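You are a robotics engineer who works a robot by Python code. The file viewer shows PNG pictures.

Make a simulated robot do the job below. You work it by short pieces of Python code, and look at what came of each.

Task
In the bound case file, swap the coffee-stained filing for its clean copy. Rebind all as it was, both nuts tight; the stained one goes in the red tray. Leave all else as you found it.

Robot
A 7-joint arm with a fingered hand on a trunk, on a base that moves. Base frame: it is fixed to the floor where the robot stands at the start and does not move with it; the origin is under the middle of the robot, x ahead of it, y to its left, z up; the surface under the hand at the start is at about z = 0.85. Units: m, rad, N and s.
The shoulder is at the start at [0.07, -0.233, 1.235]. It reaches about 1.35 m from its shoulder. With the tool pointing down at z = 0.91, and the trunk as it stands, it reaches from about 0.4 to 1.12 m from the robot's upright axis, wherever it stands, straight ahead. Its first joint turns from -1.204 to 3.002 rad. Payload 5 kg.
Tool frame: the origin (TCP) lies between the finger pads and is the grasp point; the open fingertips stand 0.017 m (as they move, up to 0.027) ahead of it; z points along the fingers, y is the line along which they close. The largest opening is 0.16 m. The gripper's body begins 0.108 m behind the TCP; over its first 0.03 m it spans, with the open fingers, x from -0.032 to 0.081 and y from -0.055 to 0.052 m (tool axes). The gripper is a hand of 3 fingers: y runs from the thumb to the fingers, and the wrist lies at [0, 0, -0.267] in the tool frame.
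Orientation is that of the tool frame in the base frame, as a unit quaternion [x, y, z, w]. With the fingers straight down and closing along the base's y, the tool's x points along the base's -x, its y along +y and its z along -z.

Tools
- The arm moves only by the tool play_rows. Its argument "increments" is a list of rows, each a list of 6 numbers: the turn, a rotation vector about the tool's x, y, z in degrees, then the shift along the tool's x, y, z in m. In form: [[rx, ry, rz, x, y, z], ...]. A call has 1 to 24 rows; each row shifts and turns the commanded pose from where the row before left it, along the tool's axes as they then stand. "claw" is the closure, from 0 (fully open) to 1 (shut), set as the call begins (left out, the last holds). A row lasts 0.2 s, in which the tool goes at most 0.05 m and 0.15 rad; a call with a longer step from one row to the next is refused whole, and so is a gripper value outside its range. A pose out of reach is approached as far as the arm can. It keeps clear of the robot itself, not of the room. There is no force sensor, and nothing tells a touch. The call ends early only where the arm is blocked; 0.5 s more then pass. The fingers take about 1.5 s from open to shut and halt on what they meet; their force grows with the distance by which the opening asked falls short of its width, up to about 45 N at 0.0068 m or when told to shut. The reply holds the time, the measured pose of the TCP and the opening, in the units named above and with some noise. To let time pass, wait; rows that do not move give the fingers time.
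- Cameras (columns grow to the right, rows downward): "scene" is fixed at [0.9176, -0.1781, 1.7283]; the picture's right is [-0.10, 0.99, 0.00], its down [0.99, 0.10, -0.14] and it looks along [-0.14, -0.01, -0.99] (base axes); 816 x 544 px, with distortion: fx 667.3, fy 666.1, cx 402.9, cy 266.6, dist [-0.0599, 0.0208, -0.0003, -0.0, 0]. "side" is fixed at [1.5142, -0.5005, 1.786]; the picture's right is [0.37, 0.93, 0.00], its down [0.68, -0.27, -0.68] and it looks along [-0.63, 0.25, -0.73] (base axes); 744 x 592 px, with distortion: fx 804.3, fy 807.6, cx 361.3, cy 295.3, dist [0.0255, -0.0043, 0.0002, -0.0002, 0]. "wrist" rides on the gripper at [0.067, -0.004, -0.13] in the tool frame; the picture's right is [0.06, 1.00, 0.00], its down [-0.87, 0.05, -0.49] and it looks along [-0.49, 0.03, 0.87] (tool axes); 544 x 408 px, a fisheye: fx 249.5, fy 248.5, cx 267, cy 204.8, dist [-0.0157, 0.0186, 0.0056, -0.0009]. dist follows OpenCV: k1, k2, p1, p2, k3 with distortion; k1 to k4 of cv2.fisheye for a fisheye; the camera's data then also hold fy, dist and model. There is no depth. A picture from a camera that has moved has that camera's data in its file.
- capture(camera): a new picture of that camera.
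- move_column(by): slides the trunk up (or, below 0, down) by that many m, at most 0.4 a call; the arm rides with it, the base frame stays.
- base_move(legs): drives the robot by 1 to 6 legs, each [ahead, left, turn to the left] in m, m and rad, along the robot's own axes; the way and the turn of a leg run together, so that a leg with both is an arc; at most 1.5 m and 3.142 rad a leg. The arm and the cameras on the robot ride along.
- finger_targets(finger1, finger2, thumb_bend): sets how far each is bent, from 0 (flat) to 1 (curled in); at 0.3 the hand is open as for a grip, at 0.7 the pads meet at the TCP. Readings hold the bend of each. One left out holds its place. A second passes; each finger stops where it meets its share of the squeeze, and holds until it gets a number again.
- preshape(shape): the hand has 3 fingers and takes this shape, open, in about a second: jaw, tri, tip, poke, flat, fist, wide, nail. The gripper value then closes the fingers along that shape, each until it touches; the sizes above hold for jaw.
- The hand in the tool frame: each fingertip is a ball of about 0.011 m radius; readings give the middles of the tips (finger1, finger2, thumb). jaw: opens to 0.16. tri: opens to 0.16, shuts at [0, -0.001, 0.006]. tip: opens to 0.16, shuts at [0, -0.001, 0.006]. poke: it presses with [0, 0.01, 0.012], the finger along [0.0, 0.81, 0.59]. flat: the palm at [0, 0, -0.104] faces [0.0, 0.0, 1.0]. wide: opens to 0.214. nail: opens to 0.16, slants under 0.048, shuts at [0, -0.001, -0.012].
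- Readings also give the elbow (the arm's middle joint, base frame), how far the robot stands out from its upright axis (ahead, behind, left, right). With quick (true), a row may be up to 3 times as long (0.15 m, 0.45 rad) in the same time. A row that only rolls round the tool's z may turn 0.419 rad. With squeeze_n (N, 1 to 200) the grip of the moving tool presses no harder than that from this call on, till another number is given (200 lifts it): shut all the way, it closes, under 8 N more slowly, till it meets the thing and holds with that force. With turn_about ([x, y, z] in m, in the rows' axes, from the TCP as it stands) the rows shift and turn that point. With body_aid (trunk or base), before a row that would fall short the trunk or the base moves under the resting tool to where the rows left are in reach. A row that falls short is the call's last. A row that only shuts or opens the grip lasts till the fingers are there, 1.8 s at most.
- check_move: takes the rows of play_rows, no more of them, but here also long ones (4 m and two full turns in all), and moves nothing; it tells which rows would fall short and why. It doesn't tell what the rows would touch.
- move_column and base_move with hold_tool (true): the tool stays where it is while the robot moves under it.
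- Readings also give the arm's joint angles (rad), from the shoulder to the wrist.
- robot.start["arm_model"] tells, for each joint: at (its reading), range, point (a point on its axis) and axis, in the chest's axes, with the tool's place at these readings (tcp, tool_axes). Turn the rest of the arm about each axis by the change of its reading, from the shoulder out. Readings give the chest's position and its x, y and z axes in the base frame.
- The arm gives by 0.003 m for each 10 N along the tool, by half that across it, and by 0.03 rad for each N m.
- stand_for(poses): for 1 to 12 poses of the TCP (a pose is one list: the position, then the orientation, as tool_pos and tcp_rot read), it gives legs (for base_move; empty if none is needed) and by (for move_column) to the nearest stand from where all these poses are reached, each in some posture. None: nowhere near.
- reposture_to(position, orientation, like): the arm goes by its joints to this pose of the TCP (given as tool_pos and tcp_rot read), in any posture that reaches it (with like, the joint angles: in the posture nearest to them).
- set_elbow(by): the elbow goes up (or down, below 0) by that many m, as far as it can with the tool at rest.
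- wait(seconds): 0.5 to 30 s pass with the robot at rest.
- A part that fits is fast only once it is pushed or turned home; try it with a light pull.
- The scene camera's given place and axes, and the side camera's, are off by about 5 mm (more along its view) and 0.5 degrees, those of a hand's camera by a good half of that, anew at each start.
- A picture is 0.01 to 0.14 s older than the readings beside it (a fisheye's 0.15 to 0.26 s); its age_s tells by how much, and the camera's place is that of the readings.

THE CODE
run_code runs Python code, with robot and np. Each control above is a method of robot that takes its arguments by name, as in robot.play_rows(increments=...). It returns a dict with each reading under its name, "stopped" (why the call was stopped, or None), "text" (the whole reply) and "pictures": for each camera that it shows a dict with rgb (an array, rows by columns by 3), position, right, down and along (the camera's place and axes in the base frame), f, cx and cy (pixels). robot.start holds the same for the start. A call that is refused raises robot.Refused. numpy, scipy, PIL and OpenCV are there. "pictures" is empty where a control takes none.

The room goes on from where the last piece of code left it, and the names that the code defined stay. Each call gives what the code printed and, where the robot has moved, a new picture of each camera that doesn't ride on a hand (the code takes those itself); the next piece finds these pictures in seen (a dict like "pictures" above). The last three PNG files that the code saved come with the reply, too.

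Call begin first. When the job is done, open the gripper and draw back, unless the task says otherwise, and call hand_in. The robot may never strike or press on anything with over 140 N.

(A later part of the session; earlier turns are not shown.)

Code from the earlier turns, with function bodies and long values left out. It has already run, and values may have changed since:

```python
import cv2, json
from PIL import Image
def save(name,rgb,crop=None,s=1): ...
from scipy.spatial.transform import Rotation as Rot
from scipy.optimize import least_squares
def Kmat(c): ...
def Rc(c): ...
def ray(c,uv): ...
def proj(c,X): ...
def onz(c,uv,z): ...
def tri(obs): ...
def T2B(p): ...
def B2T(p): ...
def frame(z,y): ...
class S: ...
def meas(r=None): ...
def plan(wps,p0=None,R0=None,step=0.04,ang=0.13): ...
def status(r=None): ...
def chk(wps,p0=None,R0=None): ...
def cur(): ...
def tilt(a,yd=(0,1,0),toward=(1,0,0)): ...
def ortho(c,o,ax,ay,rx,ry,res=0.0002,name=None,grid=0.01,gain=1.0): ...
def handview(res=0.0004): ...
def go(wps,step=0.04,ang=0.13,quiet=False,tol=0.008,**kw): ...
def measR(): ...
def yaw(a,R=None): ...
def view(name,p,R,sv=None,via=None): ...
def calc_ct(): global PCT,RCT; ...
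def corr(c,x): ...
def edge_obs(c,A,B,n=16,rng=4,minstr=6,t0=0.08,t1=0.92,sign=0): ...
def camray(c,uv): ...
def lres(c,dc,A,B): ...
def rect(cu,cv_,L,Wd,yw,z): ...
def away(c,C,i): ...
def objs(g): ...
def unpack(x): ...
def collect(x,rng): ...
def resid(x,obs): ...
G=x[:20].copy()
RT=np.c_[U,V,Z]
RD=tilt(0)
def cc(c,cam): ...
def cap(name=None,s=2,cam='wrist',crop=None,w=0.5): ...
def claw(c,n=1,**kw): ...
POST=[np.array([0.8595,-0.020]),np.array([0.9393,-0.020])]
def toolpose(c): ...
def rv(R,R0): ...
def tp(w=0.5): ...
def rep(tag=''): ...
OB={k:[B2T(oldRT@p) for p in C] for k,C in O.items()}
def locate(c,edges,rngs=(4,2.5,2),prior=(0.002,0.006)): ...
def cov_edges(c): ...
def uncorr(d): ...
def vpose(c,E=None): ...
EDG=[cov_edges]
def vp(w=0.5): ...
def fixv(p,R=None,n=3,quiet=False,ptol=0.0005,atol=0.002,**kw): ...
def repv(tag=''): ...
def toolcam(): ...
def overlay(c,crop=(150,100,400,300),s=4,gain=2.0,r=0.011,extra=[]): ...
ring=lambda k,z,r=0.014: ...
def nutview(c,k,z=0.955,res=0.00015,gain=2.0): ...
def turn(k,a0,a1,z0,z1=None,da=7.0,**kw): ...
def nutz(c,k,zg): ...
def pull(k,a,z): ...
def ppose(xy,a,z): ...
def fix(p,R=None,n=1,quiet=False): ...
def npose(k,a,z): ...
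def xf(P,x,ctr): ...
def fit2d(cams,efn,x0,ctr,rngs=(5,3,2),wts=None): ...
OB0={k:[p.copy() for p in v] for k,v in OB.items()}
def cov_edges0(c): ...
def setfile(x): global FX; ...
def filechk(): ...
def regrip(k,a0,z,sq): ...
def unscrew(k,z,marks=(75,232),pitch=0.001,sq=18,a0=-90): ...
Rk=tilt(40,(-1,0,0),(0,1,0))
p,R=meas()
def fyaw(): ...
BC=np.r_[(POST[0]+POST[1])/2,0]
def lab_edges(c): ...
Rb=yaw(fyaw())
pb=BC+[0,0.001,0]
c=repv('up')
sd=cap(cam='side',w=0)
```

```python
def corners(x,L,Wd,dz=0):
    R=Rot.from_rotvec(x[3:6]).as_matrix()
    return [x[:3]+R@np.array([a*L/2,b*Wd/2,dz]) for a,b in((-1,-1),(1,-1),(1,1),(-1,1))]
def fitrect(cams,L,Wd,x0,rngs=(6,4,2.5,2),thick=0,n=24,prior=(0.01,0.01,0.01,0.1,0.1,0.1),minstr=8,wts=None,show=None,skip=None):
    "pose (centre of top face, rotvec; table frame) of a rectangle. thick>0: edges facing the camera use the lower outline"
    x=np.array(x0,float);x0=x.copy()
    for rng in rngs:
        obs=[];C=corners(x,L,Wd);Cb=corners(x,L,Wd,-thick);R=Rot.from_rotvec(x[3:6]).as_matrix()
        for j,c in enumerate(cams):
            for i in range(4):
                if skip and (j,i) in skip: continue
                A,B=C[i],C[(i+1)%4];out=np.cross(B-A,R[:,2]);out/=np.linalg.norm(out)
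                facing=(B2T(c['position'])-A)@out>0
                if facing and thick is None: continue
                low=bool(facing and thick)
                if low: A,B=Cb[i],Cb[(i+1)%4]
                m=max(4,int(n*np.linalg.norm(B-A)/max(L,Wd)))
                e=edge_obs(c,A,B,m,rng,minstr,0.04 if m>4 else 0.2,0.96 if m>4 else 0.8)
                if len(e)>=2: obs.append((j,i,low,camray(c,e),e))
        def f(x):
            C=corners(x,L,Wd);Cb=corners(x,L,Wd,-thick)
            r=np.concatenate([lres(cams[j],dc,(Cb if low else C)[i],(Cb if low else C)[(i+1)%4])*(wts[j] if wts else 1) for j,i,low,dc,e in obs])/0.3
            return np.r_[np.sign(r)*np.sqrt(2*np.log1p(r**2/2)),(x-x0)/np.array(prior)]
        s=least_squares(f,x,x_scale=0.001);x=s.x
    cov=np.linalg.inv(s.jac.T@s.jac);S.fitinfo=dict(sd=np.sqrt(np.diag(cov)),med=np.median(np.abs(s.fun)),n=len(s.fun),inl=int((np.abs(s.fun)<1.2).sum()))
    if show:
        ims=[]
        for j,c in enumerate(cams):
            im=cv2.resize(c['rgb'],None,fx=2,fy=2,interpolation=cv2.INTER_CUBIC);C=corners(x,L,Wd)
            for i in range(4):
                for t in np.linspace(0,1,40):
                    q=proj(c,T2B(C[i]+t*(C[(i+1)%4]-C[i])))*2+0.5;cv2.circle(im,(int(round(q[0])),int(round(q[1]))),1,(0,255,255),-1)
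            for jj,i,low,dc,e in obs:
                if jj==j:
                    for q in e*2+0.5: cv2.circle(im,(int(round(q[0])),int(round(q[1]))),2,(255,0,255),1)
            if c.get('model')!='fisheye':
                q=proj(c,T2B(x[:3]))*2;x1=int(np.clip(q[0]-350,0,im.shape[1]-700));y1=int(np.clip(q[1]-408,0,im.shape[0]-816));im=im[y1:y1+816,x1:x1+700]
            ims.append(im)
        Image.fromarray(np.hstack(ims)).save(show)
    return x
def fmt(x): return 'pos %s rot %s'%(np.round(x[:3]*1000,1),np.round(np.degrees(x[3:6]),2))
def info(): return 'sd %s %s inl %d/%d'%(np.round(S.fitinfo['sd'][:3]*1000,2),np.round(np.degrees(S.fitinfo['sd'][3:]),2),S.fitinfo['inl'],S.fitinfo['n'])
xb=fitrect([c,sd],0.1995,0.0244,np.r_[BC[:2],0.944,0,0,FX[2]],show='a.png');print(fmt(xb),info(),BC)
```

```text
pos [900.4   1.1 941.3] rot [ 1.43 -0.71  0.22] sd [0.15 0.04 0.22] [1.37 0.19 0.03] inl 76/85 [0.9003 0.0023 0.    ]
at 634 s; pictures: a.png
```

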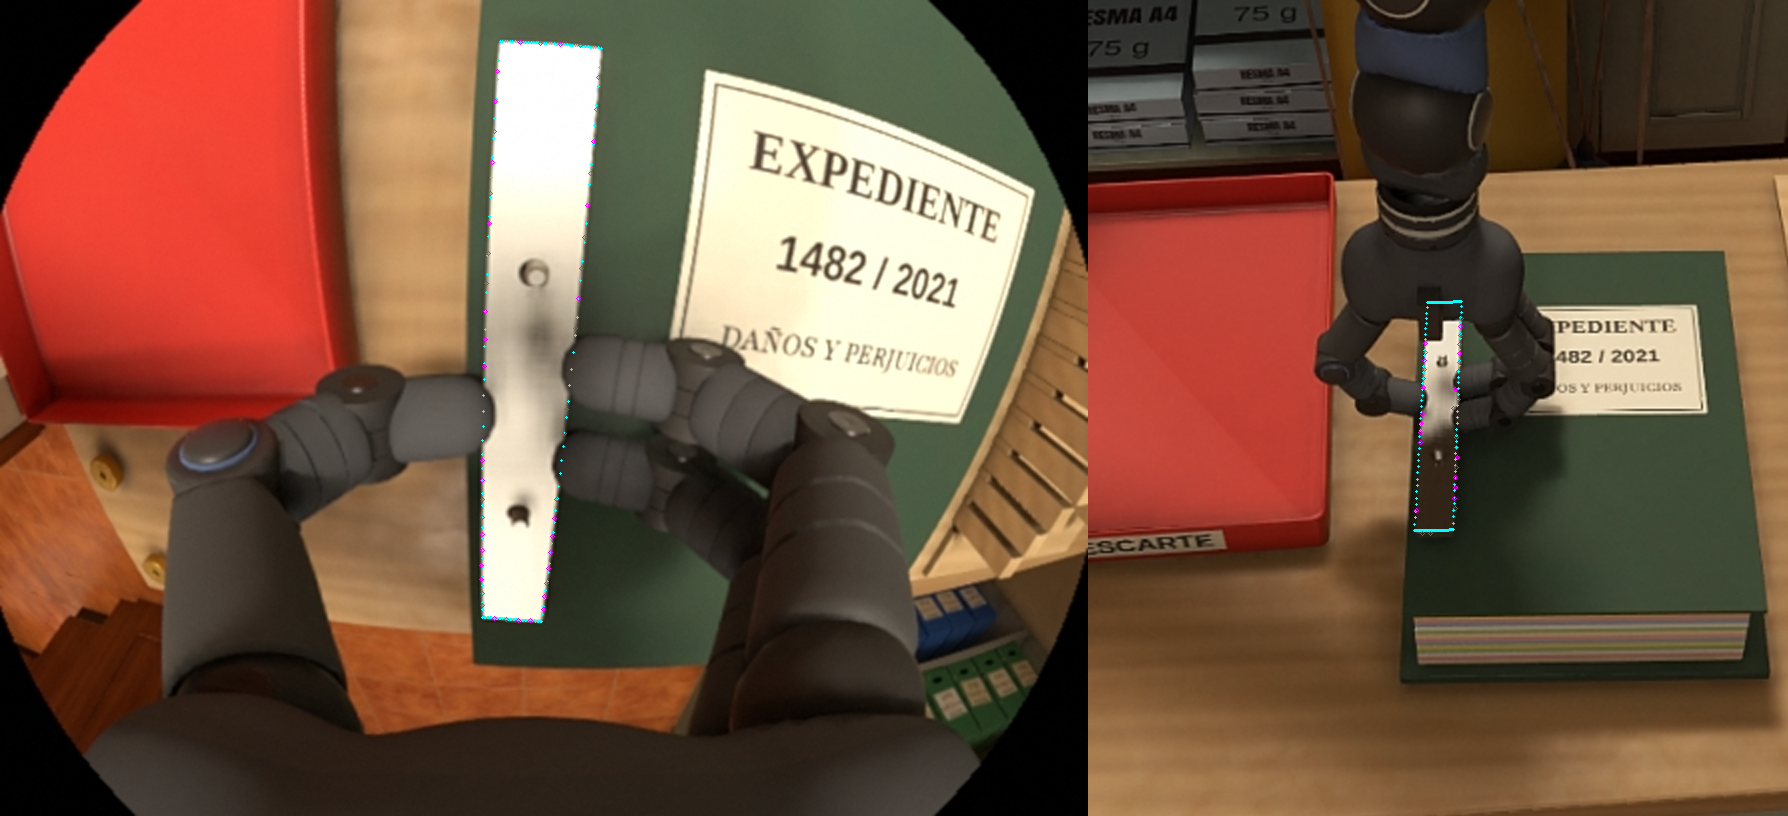

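```python
claw(0.78,1)
pb=BC+[0,0.0024,0]
fixv(pb+[0,0,0.936],Rb,n=2)
go([(pb+[0,0,0.9312],Rb)],quiet=True);repv()
claw(1,3,squeeze_n=28);c=repv('closed')
xb=fitrect([c],0.1995,0.0244,np.r_[BC[:2],0.9412,0,0,FX[2]]);print(fmt(xb),info())
for zz in (0.934,0.937):
    go([(pb+[0,0,zz],Rb)],step=0.002,quiet=True);c=repv('up')
    xb=fitrect([c],0.1995,0.0244,xb);print(fmt(xb),info())
save('w.png',c['rgb'],s=2)
```

```text
fixv 2 [-0.96  0.26 -0.49] [0.19 0.06 0.18]
 cmd [900.3   4.7 931.2] err [-0.11  0.66  0.39] [0.2  0.03 0.21] gap 0.0331 tips [[15.3, 27.2, -12.6], [-14.7, 27.9, -11.8], [0.4, -29.5, -13.0]]
closed cmd [900.3   4.7 931.2] err [-0.05  0.32  0.03] [0.14 0.04 0.19] gap 0.0154 tips [[14.8, 16.5, -11.3], [-15.1, 15.7, -12.5], [0.2, -23.3, -13.3]]
pos [900.2   1.2 939.5] rot [ 1.21 -0.99  0.27] sd [0.15 0.04 0.21] [1.42 0.18 0.03] inl 54/56
up cmd [900.3   4.7 934. ] err [-0.05  0.28 -0.46] [0.15 0.04 0.15] gap 0.0132 tips [[14.8, 16.5, -11.3], [-15.1, 15.7, -12.5], [0.2, -23.3, -13.3]]
pos [900.2   1.2 939.6] rot [ 1.13 -0.92  0.37] sd [0.15 0.04 0.21] [1.43 0.18 0.03] inl 55/55
up cmd [900.3   4.7 937. ] err [ 0.05  0.02 -0.43] [0.15 0.04 0.11] gap 0.0124 tips [[14.8, 16.5, -11.3], [-15.1, 15.7, -12.5], [0.2, -23.3, -13.3]]
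pos [900.3   0.9 942.1] rot [ 2.02 -1.17  0.27] sd [0.16 0.04 0.22] [1.45 0.19 0.03] inl 55/56
at 643 s; pictures: scene, side, w.png
```

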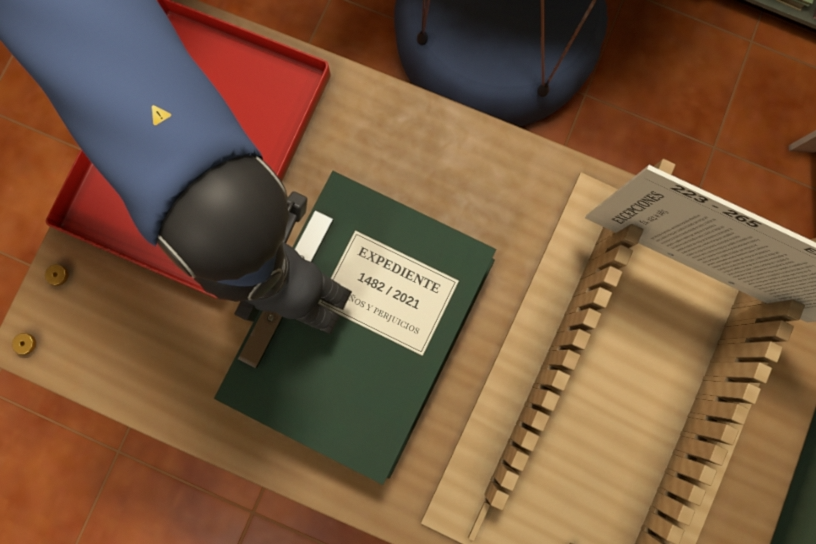

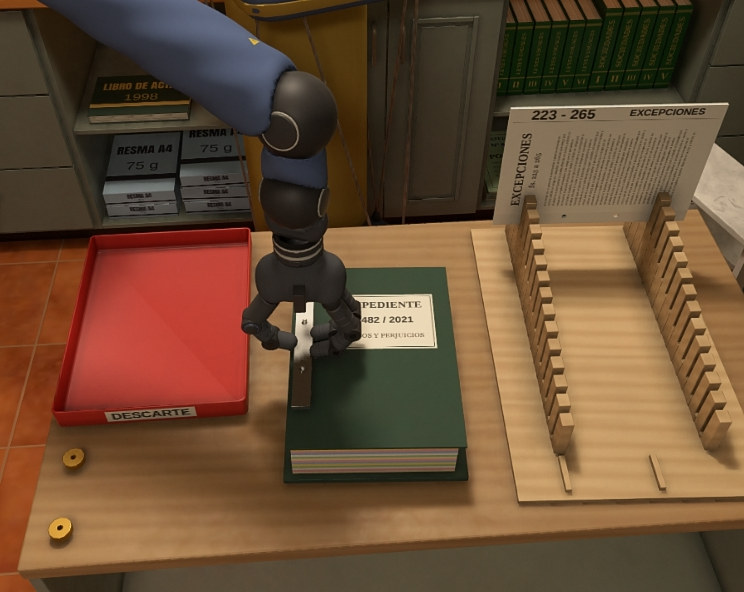

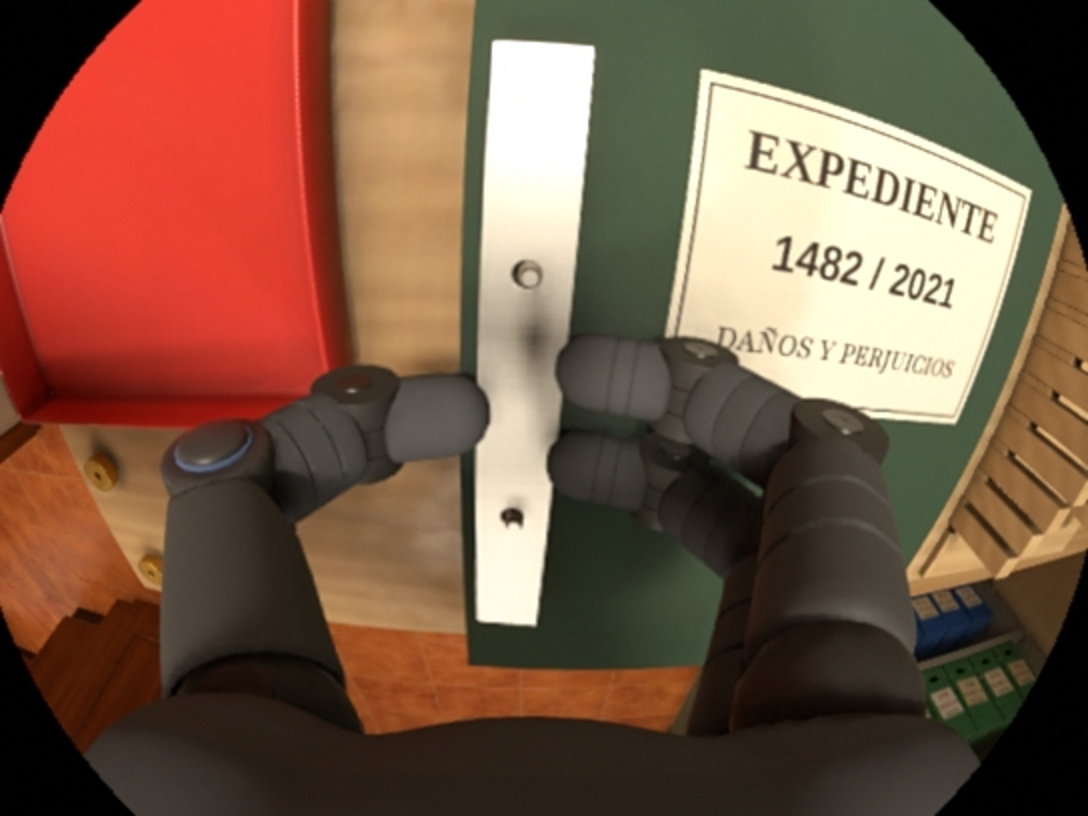

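```python
for zz in (0.940,0.944,0.944,0.944,0.948):
    go([(pb+[0,0,zz],Rb)],step=0.002,quiet=True);robot.wait(seconds=1);p,R,c=vp()
    xb=fitrect([c],0.1995,0.0244,np.r_[xb[:2],p[2]+0.0055,xb[3:]]);print(round(p[2],4),fmt(xb),'rel',round((xb[2]-p[2])*1000,2),S.last['finger_gap'])
```

```text
0.9399 pos [900.4   0.9 945.5] rot [ 2.62 -1.04  0.29] rel 5.6 0.0124
0.9437 pos [900.6   1.2 949. ] rot [ 3.35 -1.17  0.45] rel 5.28 0.012
0.9437 pos [900.4   1.2 948.7] rot [ 3.23 -1.38  0.48] rel 4.96 0.012
0.9438 pos [900.5   1.2 948.7] rot [ 3.17 -1.39  0.48] rel 4.97 0.012
0.9483 pos [900.4   1.  953.4] rot [ 3.09 -1.69  0.45] rel 5.06 0.012
at 653 s; pictures: scene, side
```

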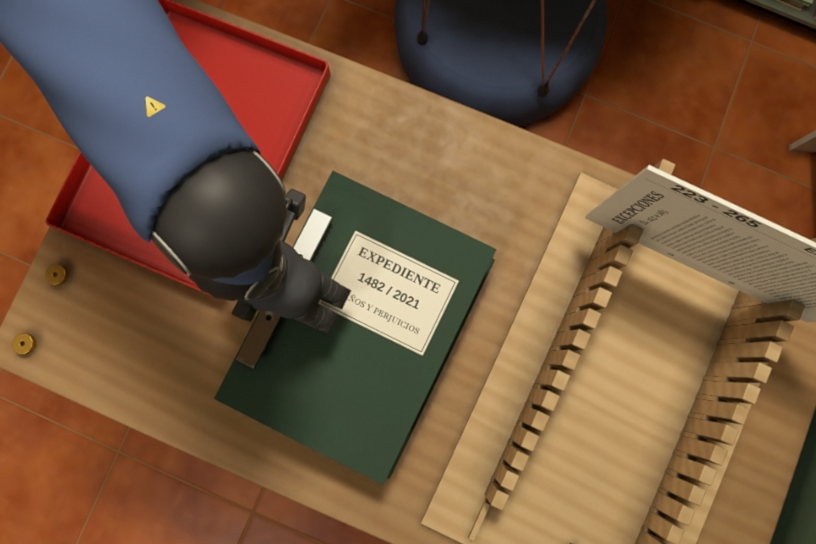

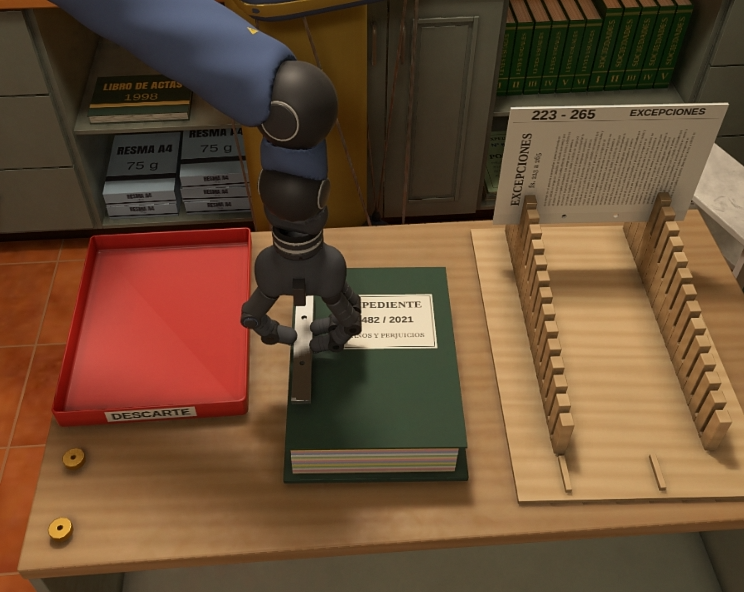

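```python
go([(pb+[0,0,0.972],Rb)],step=0.003,quiet=True);p,R,c=vp()
xb=fitrect([c],0.1995,0.0244,np.r_[xb[:2],p[2]+0.005,xb[3:]]);print(round(p[2],4),fmt(xb),'rel',round((xb[2]-p[2])*1000,2),S.last['finger_gap'])
assert xb[2]-p[2]>0.004
BP=np.array([1.069,-0.122,0]);Rbp=yaw(2)
go([(BP+[0,0,0.972],Rbp)],step=0.012,quiet=True)
go([(BP+[0,0,0.875],Rbp)],step=0.01,quiet=True)
c=fix(BP+[0,0,0.875],Rbp)
p,R=toolpose(c);p=B2T(p)
xb=fitrect([c],0.1995,0.0244,np.r_[p[0],p[1]-0.003,p[2]+0.005,0.04,-0.02,np.radians(2)]);print(p,fmt(xb),'rel',round((xb[2]-p[2])*1000,2),S.last['finger_gap'])
save('w.png',c['rgb'],s=2)
```

```text
0.973 pos [901.5  -0.4 977.9] rot [ 4.59 -1.43  0.43] rel 4.88 0.012
fix cmd [1069. -122.  875.] err [0.82 0.49 0.49] [-0.12  0.    0.09] gap 0.0114 tips [[14.5, 15.6, -11.3], [-14.5, 16.5, -11.7], [0.1, -23.3, -12.3]]
[ 1.0698 -0.1215  0.8755] pos [1069.5 -125.3  879.9] rot [ 2.48 -1.82  2.09] rel 4.4 0.0114
at 664 s; pictures: scene, side, w.png
```

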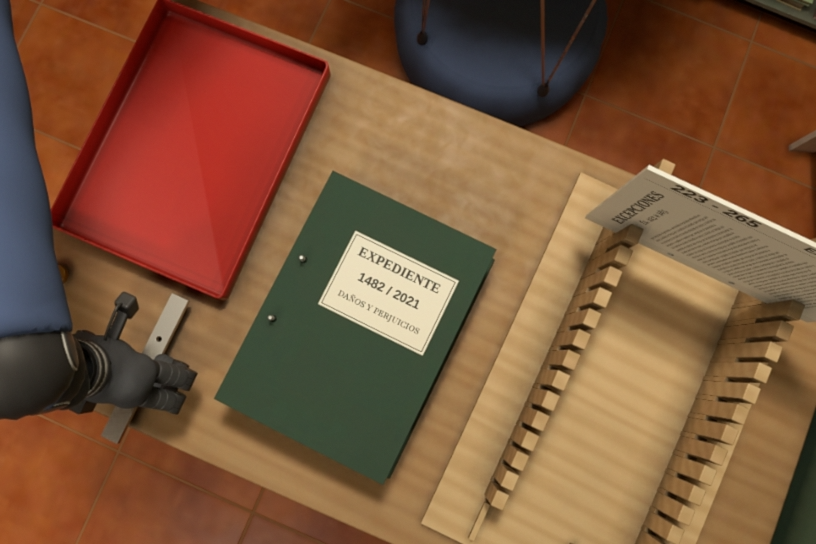

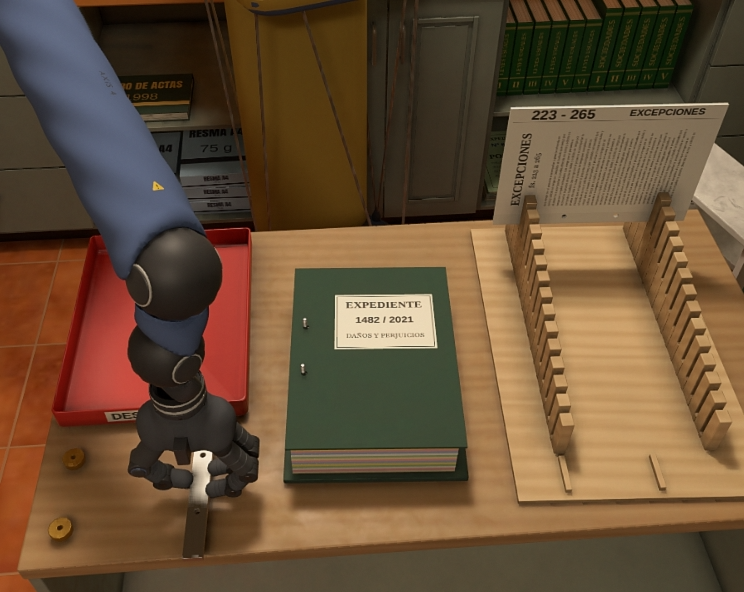

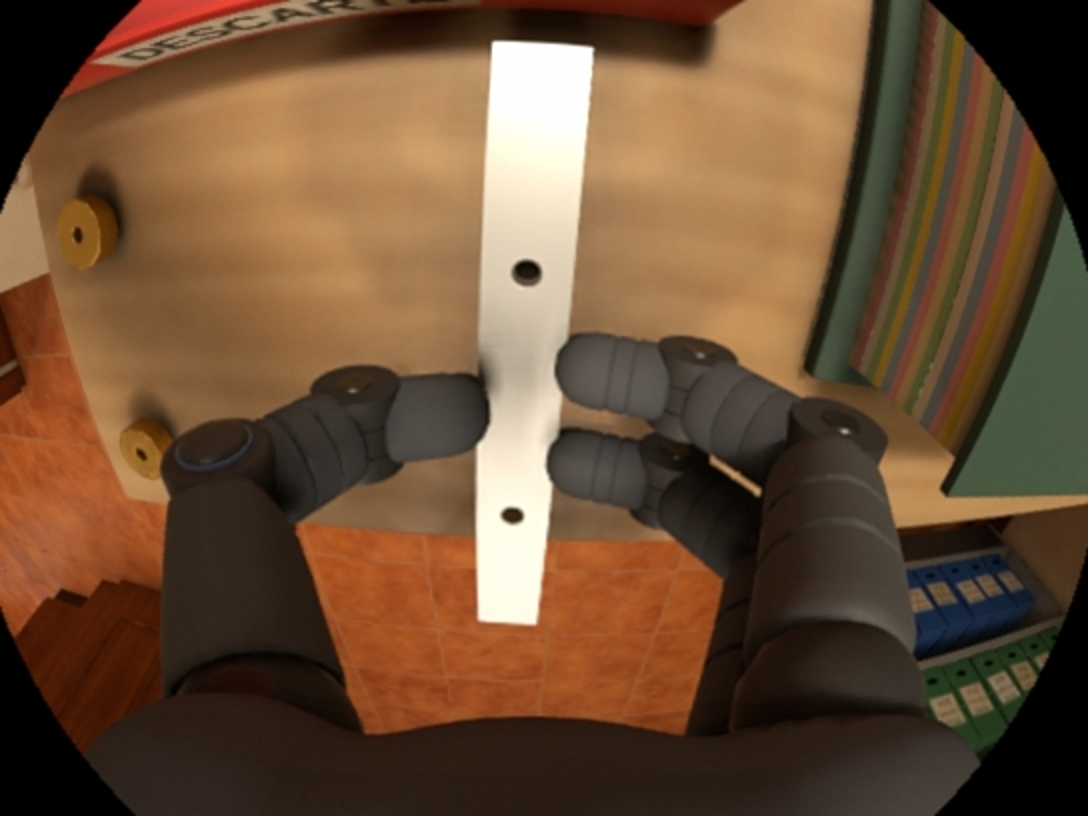

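```python
go([(BP+[0,0,0.856],Rbp)],step=0.005,quiet=True);rep()
go([(BP+[0,0,0.8513],Rbp)],step=0.002,quiet=True);rep()
claw(0.76,2)
go([(BP+[0,0,0.89],Rbp)],step=0.01,quiet=True);c=cap('b.png')
go([(BP+[0,0,1.02],Rbp),((0.9,0.095,1.03),RD)],tol=0.012)
robot.preshape(shape='wide');r=claw(0,2);print(r['fingertips'],r['finger_gap'])
for f in (0.05,0.03,0.0):
    r=robot.finger_targets(finger1=f,finger2=f);r=robot.wait(seconds=0.5);print(f,r['fingertips'],r['finger_gap'],r['bend'])
S.last=r
c=fixv((0.9,0.095,1.03),Rb,n=2);save('w.png',c['rgb'],s=2);print(filechk())
```

```text
cmd [1069. -122.  856.] err [ 0.33 -0.56  0.39] [-0.18  0.09  0.05] gap 0.0114 tips [[14.5, 15.6, -11.3], [-14.5, 16.5, -11.7], [0.1, -23.3, -12.3]]
 cmd [1069.  -122.   851.3] err [-1.11  0.28  1.81] [-0.22  0.06  0.13] gap 0.0114 tips [[14.5, 15.6, -11.3], [-14.5, 16.5, -11.7], [0.1, -23.3, -12.3]]
t 673.0 T [0.9007 0.0963 1.0284] err mm [ 0.7  1.3 -1.6] deg [-0.04  0.23 -0.47] gap 0.0385 q [1.876, 0.546, -2.039, 1.494, -1.288, 0.279, 1.3] stop None
[[0.015, 0.1179, -0.0118], [-0.0152, 0.1161, -0.011], [0.0, -0.1186, -0.0152]] 0.2112
0.05 [[0.0146, 0.1236, -0.0128], [-0.0149, 0.1195, -0.0101], [0.0, -0.1186, -0.0152]] 0.2278 [0.03, 0.05, 0.0]
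0.03 [[0.0149, 0.1236, -0.0133], [-0.0152, 0.123, -0.0141], [0.0, -0.1186, -0.0152]] 0.2278 [0.02, 0.02, 0.0]
0.0 [[0.0151, 0.1242, -0.014], [-0.0142, 0.1243, -0.0131], [0.0, -0.1186, -0.0152]] 0.2284 [0.01, 0.01, 0.0]
fixv 2 [-0.29 -0.19  0.4 ] [ 0.   -0.2   0.39]
[-0.0086  0.4207  0.0734]
at 682 s; pictures: scene, side, b.png, w.png
```

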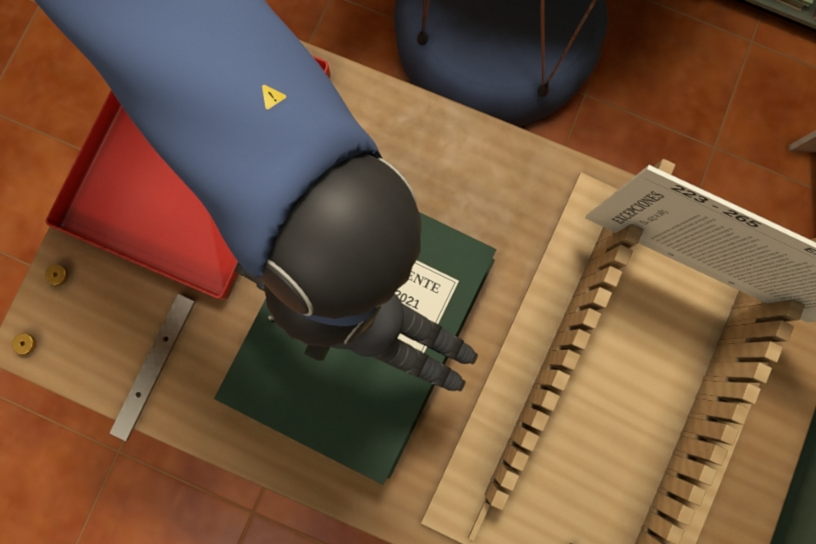

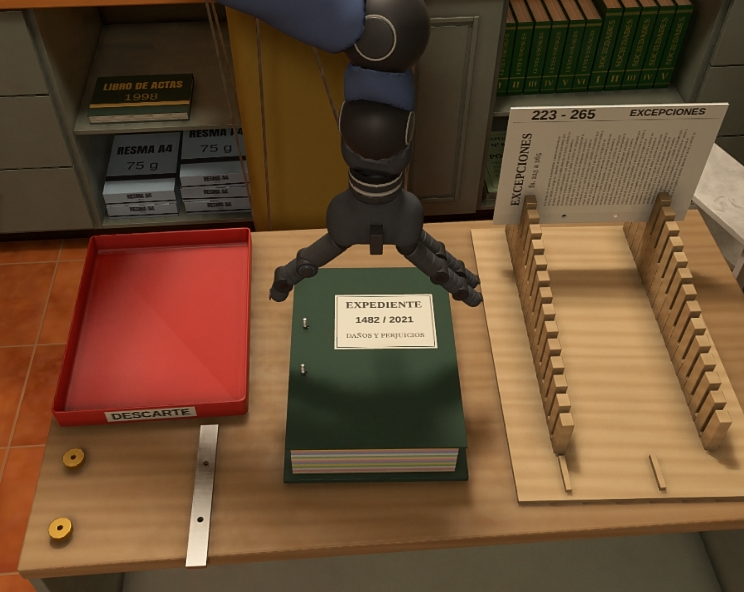

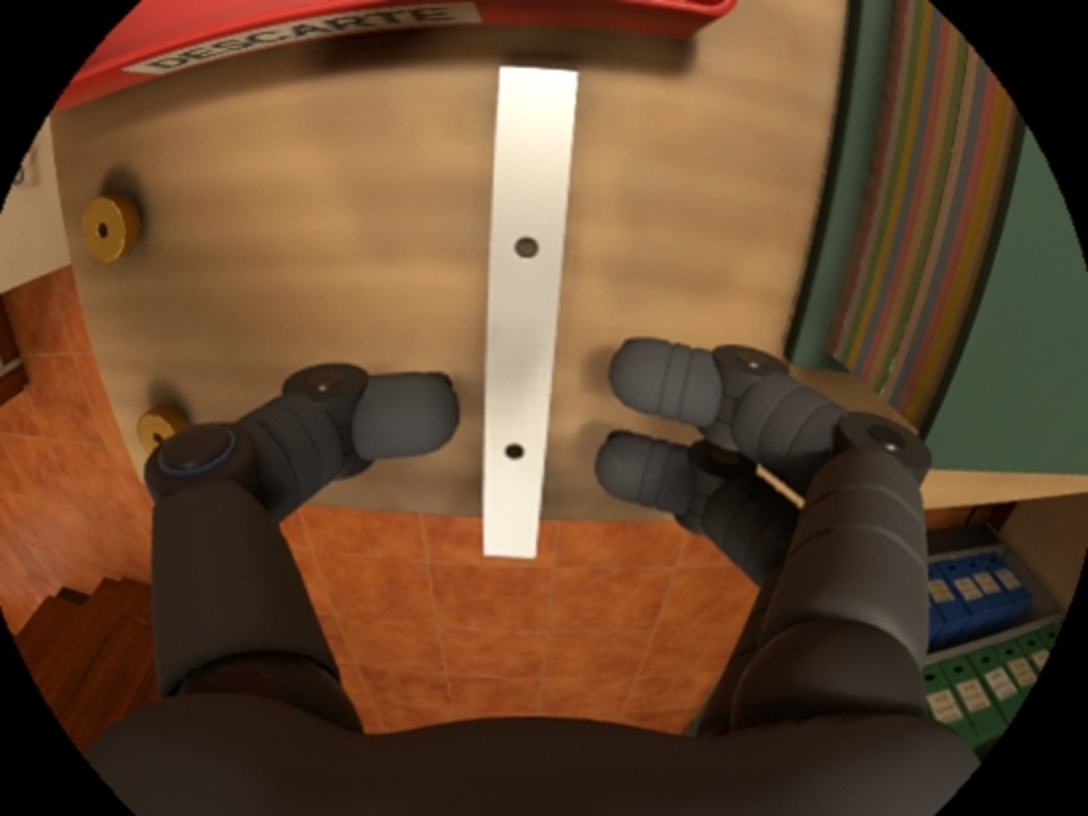

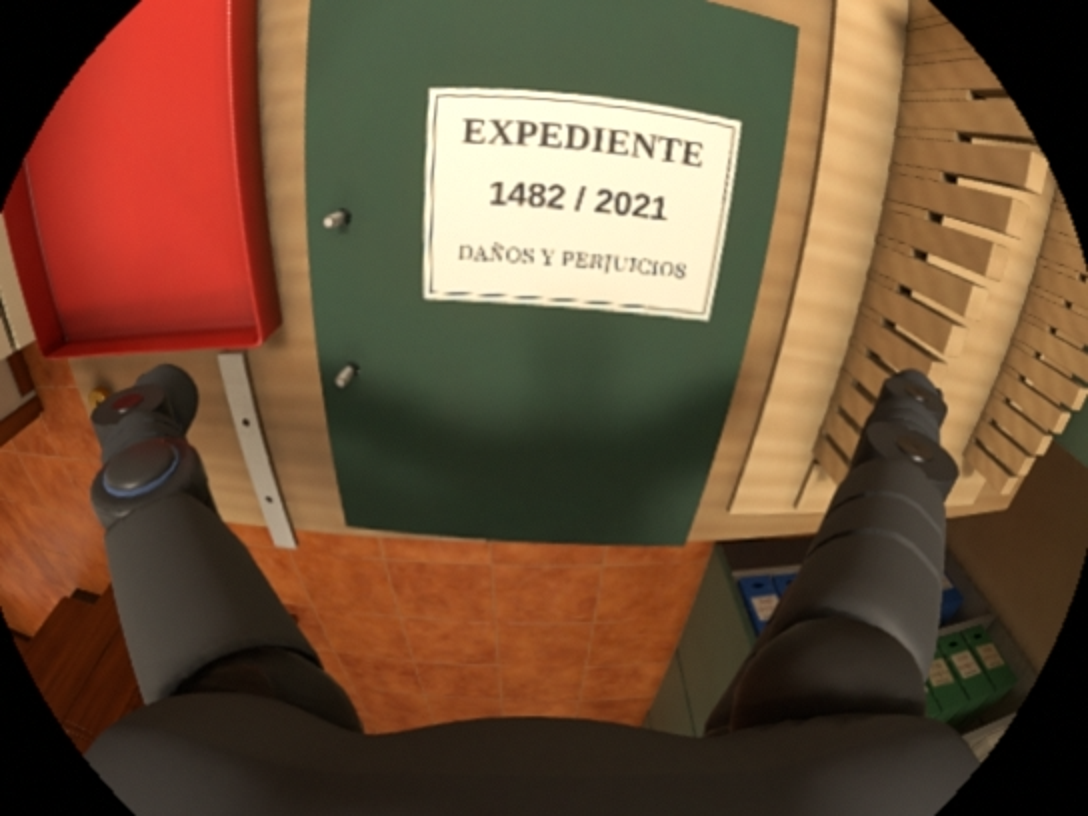

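```python
r=robot.finger_targets(finger1=0.1,finger2=0.1);r=robot.finger_targets(finger1=0,finger2=0);S.last=robot.wait(seconds=0.5);print(S.last['fingertips'])
CC=np.r_[np.mean(OB['cover'],0)[:2],0];print(CC)
Rcv=yaw(fyaw())@Rot.from_euler('x',-1.5,degrees=True).as_matrix()
pc=CC+[0,-0.0048,0]
go([(pc+[0,0,0.945],Rcv)],step=0.015,quiet=True);fixv(pc+[0,0,0.945],Rcv,n=2)
for zz in (0.935,0.930,0.927,0.925,0.923,0.921):
    go([(pc+[0,0,zz],Rcv)],step=0.003,quiet=True);c=repv()
    if S.pv[2]-zz>0.0012: break
save('w.png',c['rgb'],s=2)
sd=cap(cam='side',w=0);save('a.png',sd['rgb'],(260,260,500,410),5)
```

```text
[[0.0153, 0.1256, -0.0159], [-0.0159, 0.1249, -0.0149], [0.0, -0.1186, -0.0152]]
[0.8998 0.0949 0.    ]
fixv 2 [ 0.04 -0.5  -0.15] [ 0.12 -0.04 -0.05]
 cmd [899.8  90.1 935. ] err [-0.71 -0.75 -0.78] [ 0.07 -0.04 -0.07] gap 0.2304 tips [[15.3, 125.6, -15.9], [-15.9, 124.9, -14.9], [0.0, -118.6, -15.2]]
 cmd [899.8  90.1 930. ] err [-0.6  -0.99 -0.07] [ 0.03 -0.01 -0.06] gap 0.2304 tips [[15.3, 125.6, -15.9], [-15.9, 124.9, -14.9], [0.0, -118.6, -15.2]]
 cmd [899.8  90.1 927. ] err [ 0.4  -0.62 -0.69] [ 0.01  0.   -0.06] gap 0.2304 tips [[15.3, 125.6, -15.9], [-15.9, 124.9, -14.9], [0.0, -118.6, -15.2]]
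 cmd [899.8  90.1 925. ] err [ 0.13  0.21 -0.41] [ 0.01 -0.01 -0.07] gap 0.2304 tips [[15.3, 125.6, -15.9], [-15.9, 124.9, -14.9], [0.0, -118.6, -15.2]]
 cmd [899.8  90.1 923. ] err [ 0.32  0.04 -0.67] [ 0.05 -0.02 -0.02] gap 0.2305 tips [[15.3, 125.6, -15.9], [-15.9, 124.9, -14.9], [0.0, -118.6, -15.2]]
 cmd [899.8  90.1 921. ] err [-0.52 -0.46 -0.3 ] [ 0.18 -0.09  0.01] gap 0.2308 tips [[15.3, 125.6, -15.9], [-15.0, 126.9, -15.7], [0.0, -118.6, -15.2]]
at 695 s; pictures: scene, side, w.png, a.png
```

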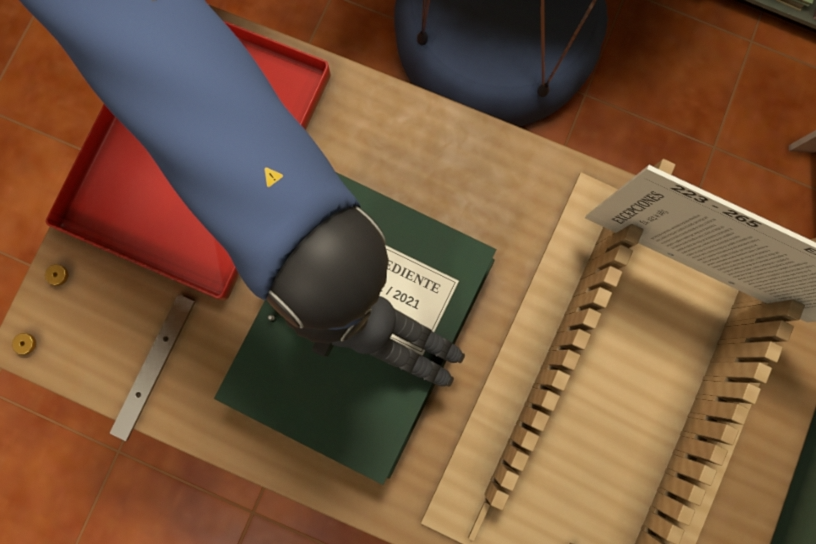

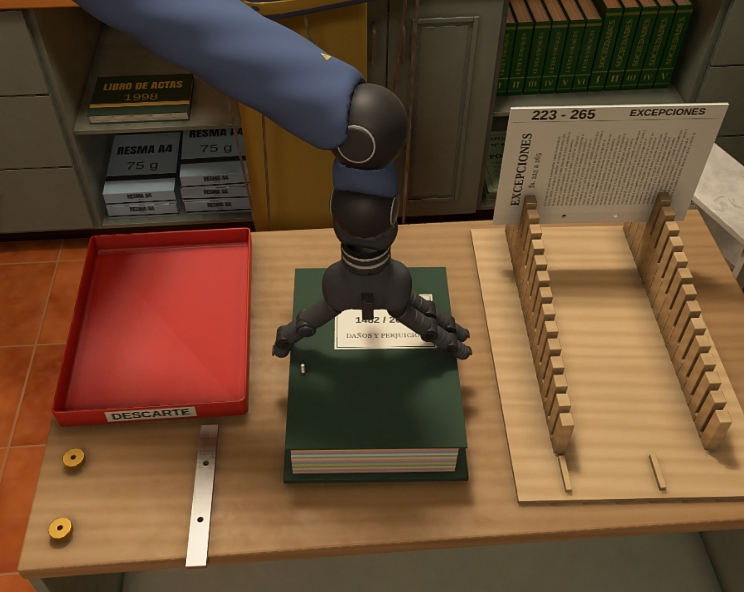

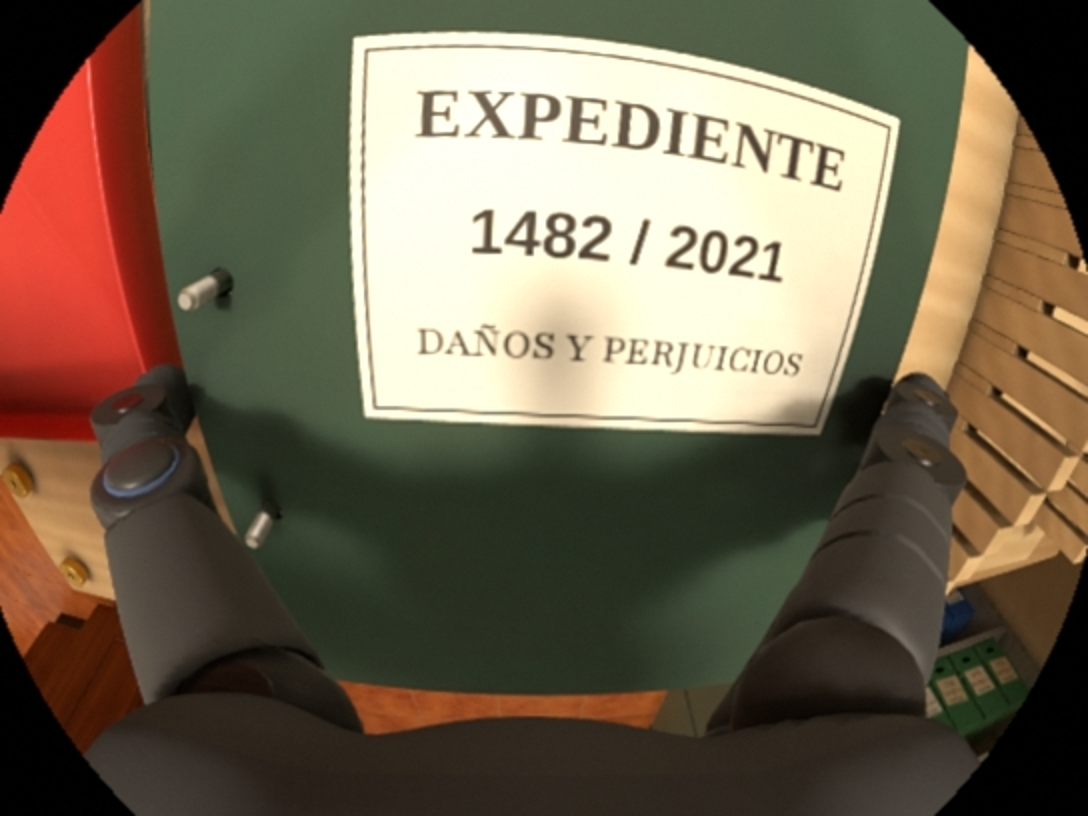

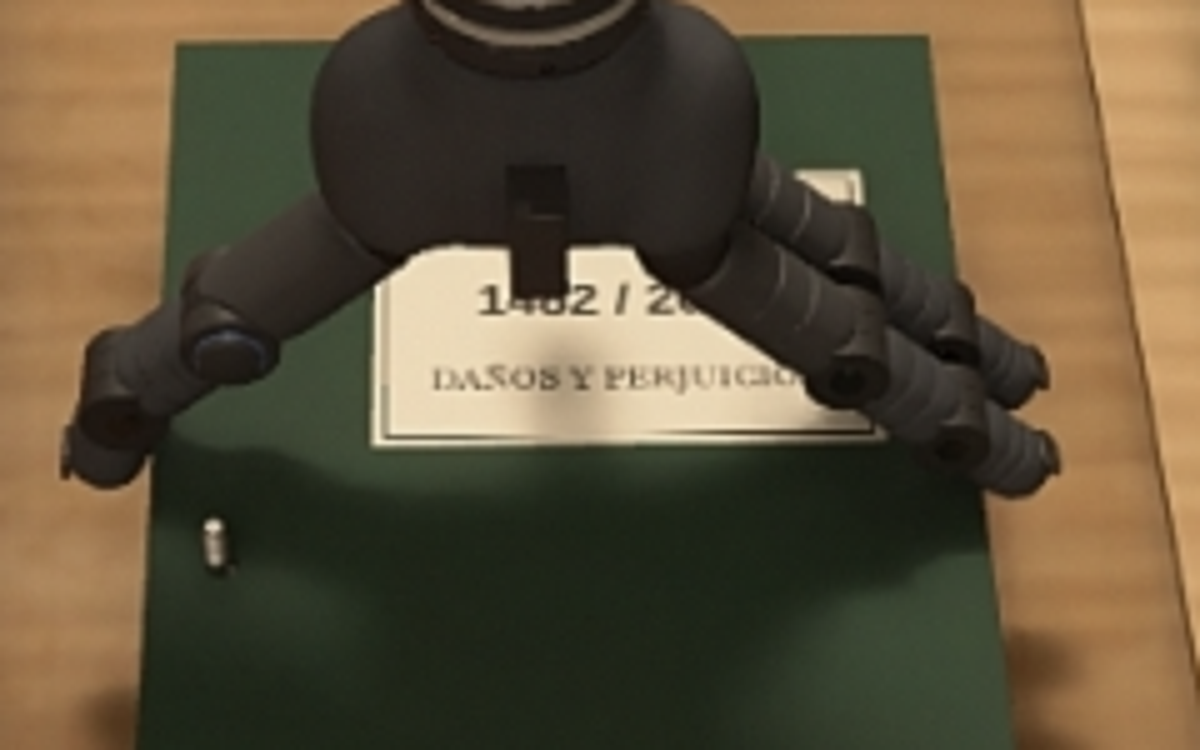

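```python
LAB=np.mean(OB0['label'],0)-np.mean(OB0['cover'],0)
def fitplate(cams,edges,x0,rngs=(6,4,2.5,2),prior=(0.01,0.01,0.01,0.1,0.1,0.1),minstr=8,show=None):
    "edges(c,x) -> [(A,B,n)] in the plate's own frame; x = pose in table frame"
    x=np.array(x0,float);x0=x.copy()
    W_=lambda x,P:x[:3]+Rot.from_rotvec(x[3:]).apply(P)
    for rng in rngs:
        obs=[]
        for j,c in enumerate(cams):
            for A,B,n in edges(c,x):
                e=edge_obs(c,W_(x,A),W_(x,B),n,rng,minstr,0.03,0.97)
                if len(e)>=3: obs.append((j,A,B,camray(c,e),e))
        def f(x):
            r=np.concatenate([lres(cams[j],dc,W_(x,A),W_(x,B)) for j,A,B,dc,e in obs])/0.3
            return np.r_[np.sign(r)*np.sqrt(2*np.log1p(r**2/2)),(x-x0)/np.array(prior)]
        s=least_squares(f,x,x_scale=0.001);x=s.x
    cov=np.linalg.inv(s.jac.T@s.jac);S.fitinfo=dict(sd=np.sqrt(np.diag(cov)),med=np.median(np.abs(s.fun)),n=len(s.fun),inl=int((np.abs(s.fun)<1.2).sum()))
    if show:
        ims=[]
        for j,c in enumerate(cams):
            im=cv2.resize(c['rgb'],None,fx=2,fy=2,interpolation=cv2.INTER_CUBIC)
            for A,B,n in edges(c,x):
                for t in np.linspace(0,1,40):
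                    q=proj(c,T2B(W_(x,A+t*(B-A))))*2+0.5;cv2.circle(im,(int(round(q[0])),int(round(q[1]))),1,(0,255,255),-1)
            for jj,A,B,dc,e in obs:
                if jj==j:
                    for q in e*2+0.5: cv2.circle(im,(int(round(q[0])),int(round(q[1]))),2,(255,0,255),1)
            if c.get('model')!='fisheye':
                q=proj(c,T2B(x[:3]))*2;x1=int(np.clip(q[0]-350,0,im.shape[1]-700));y1=int(np.clip(q[1]-408,0,im.shape[0]-816));im=im[y1:y1+816,x1:x1+700]
            ims.append(im)
        Image.fromarray(np.hstack(ims)).save(show)
    return x
def outline(c,x,L,Wd,th,n=24,facing_ok=True):
    C=rect(0,0,L,Wd,0,0);R=Rot.from_rotvec(x[3:]);cam=R.inv().apply(B2T(c['position'])-x[:3]);E=[]
    for i in range(4):
        A,B=C[i],C[(i+1)%4];out=np.cross(B-A,[0,0,1]);out/=np.linalg.norm(out)
        if (cam-A)@out>0:
            if facing_ok: E.append((A-[0,0,th],B-[0,0,th],n))
        else: E.append((A,B,n))
    return E
def cover_e(c,x):
    Lb=rect(LAB[0],LAB[1],G[8],G[9],0,0.0003)
    return outline(c,x,G[2],G[3],0.003,facing_ok=False)+[(Lb[i],Lb[(i+1)%4],16) for i in range(4)]
def tips(): return np.round(np.array(S.last['fingertips'])*1000,1).tolist()
def inhand(c,x):
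    "plate pose relative to the tool (pos mm in tool axes, tilt)"
    p,R=toolpose(c);Rp=RT@Rot.from_rotvec(x[3:]).as_matrix();return R.T@(T2B(x[:3])-p),R.T@Rp
FLIP=np.diag([-1.,1,-1])
def ih(c,x):
    p,R=inhand(c,x);return 'inhand %s %s'%(np.round(p*1000,1),np.round(np.degrees(Rot.from_matrix(R@FLIP.T).as_rotvec()),2))
xc=np.r_[CC[:2],0.9329,0,0,FX[2]]
def look_cover(tag,x0,show=None):
    c=cap();sd=cap(cam='side',w=0);sc=cap(cam='scene',w=0)
    xw=fitplate([c],cover_e,x0);xs=fitplate([sd,sc],cover_e,x0,show=show)
    print(tag,'fixed cams',fmt(xs),'| wrist',fmt(xw),ih(c,xw),S.last['finger_gap'],tips());return xs,xw,c
xs,xw,c=look_cover('before',xc)
claw(0.3,3,squeeze_n=14)
xs,xw,c=look_cover('closed',xc)
for zz in (0.924,0.927):
    go([(pc+[0,0,zz],Rcv)],step=0.002,quiet=True);xs,xw,c=look_cover(zz,xs+[0,0,0.002,0,0,0])
save('w.png',c['rgb'],s=2)
sd=cap(cam='side',w=0);save('a.png',sd['rgb'],(260,260,500,490),5)
```

```text
before fixed cams pos [899.9  95.5 933.1] rot [-0.16 -0.02  0.3 ] | wrist pos [899.   96.3 932.2] rot [-0.39 -0.13  0.18] inhand [ -0.5   5.6 -12. ] [1.81 0.1  0.07] 0.2308 [[15.3, 125.6, -15.9], [-15.0, 126.9, -15.7], [0.0, -118.6, -15.2]]
closed fixed cams pos [900.   95.4 932.9] rot [-0.25  0.    0.31] | wrist pos [900.5  95.2 932.4] rot [-0.4  -0.1   0.24] inhand [-0.3  6.  -8.3] [ 2.88 -0.06 -0.02] 0.2121 [[15.3, 118.3, -12.2], [-15.0, 118.2, -12.3], [-0.4, -115.5, -13.3]]
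0.924 fixed cams pos [899.9  95.5 933. ] rot [-0.24 -0.02  0.3 ] | wrist pos [900.   95.4 931. ] rot [-0.35 -0.11  0.22] inhand [-0.5  7.5 -6. ] [ 3.01 -0.08 -0.09] 0.2087 [[14.9, 114.4, -9.4], [-14.9, 114.7, -8.9], [0.2, -114.6, -10.8]]
0.927 fixed cams pos [899.9  95.5 933. ] rot [-0.27 -0.03  0.3 ] | wrist pos [900.   95.4 933.2] rot [-0.43 -0.11  0.24] inhand [-0.5  7.8 -4.5] [ 2.85 -0.12 -0.05] 0.2081 [[14.8, 112.7, -8.0], [-15.2, 112.3, -8.1], [0.2, -114.6, -10.8]]
at 700 s; pictures: scene, side, w.png, a.png
```

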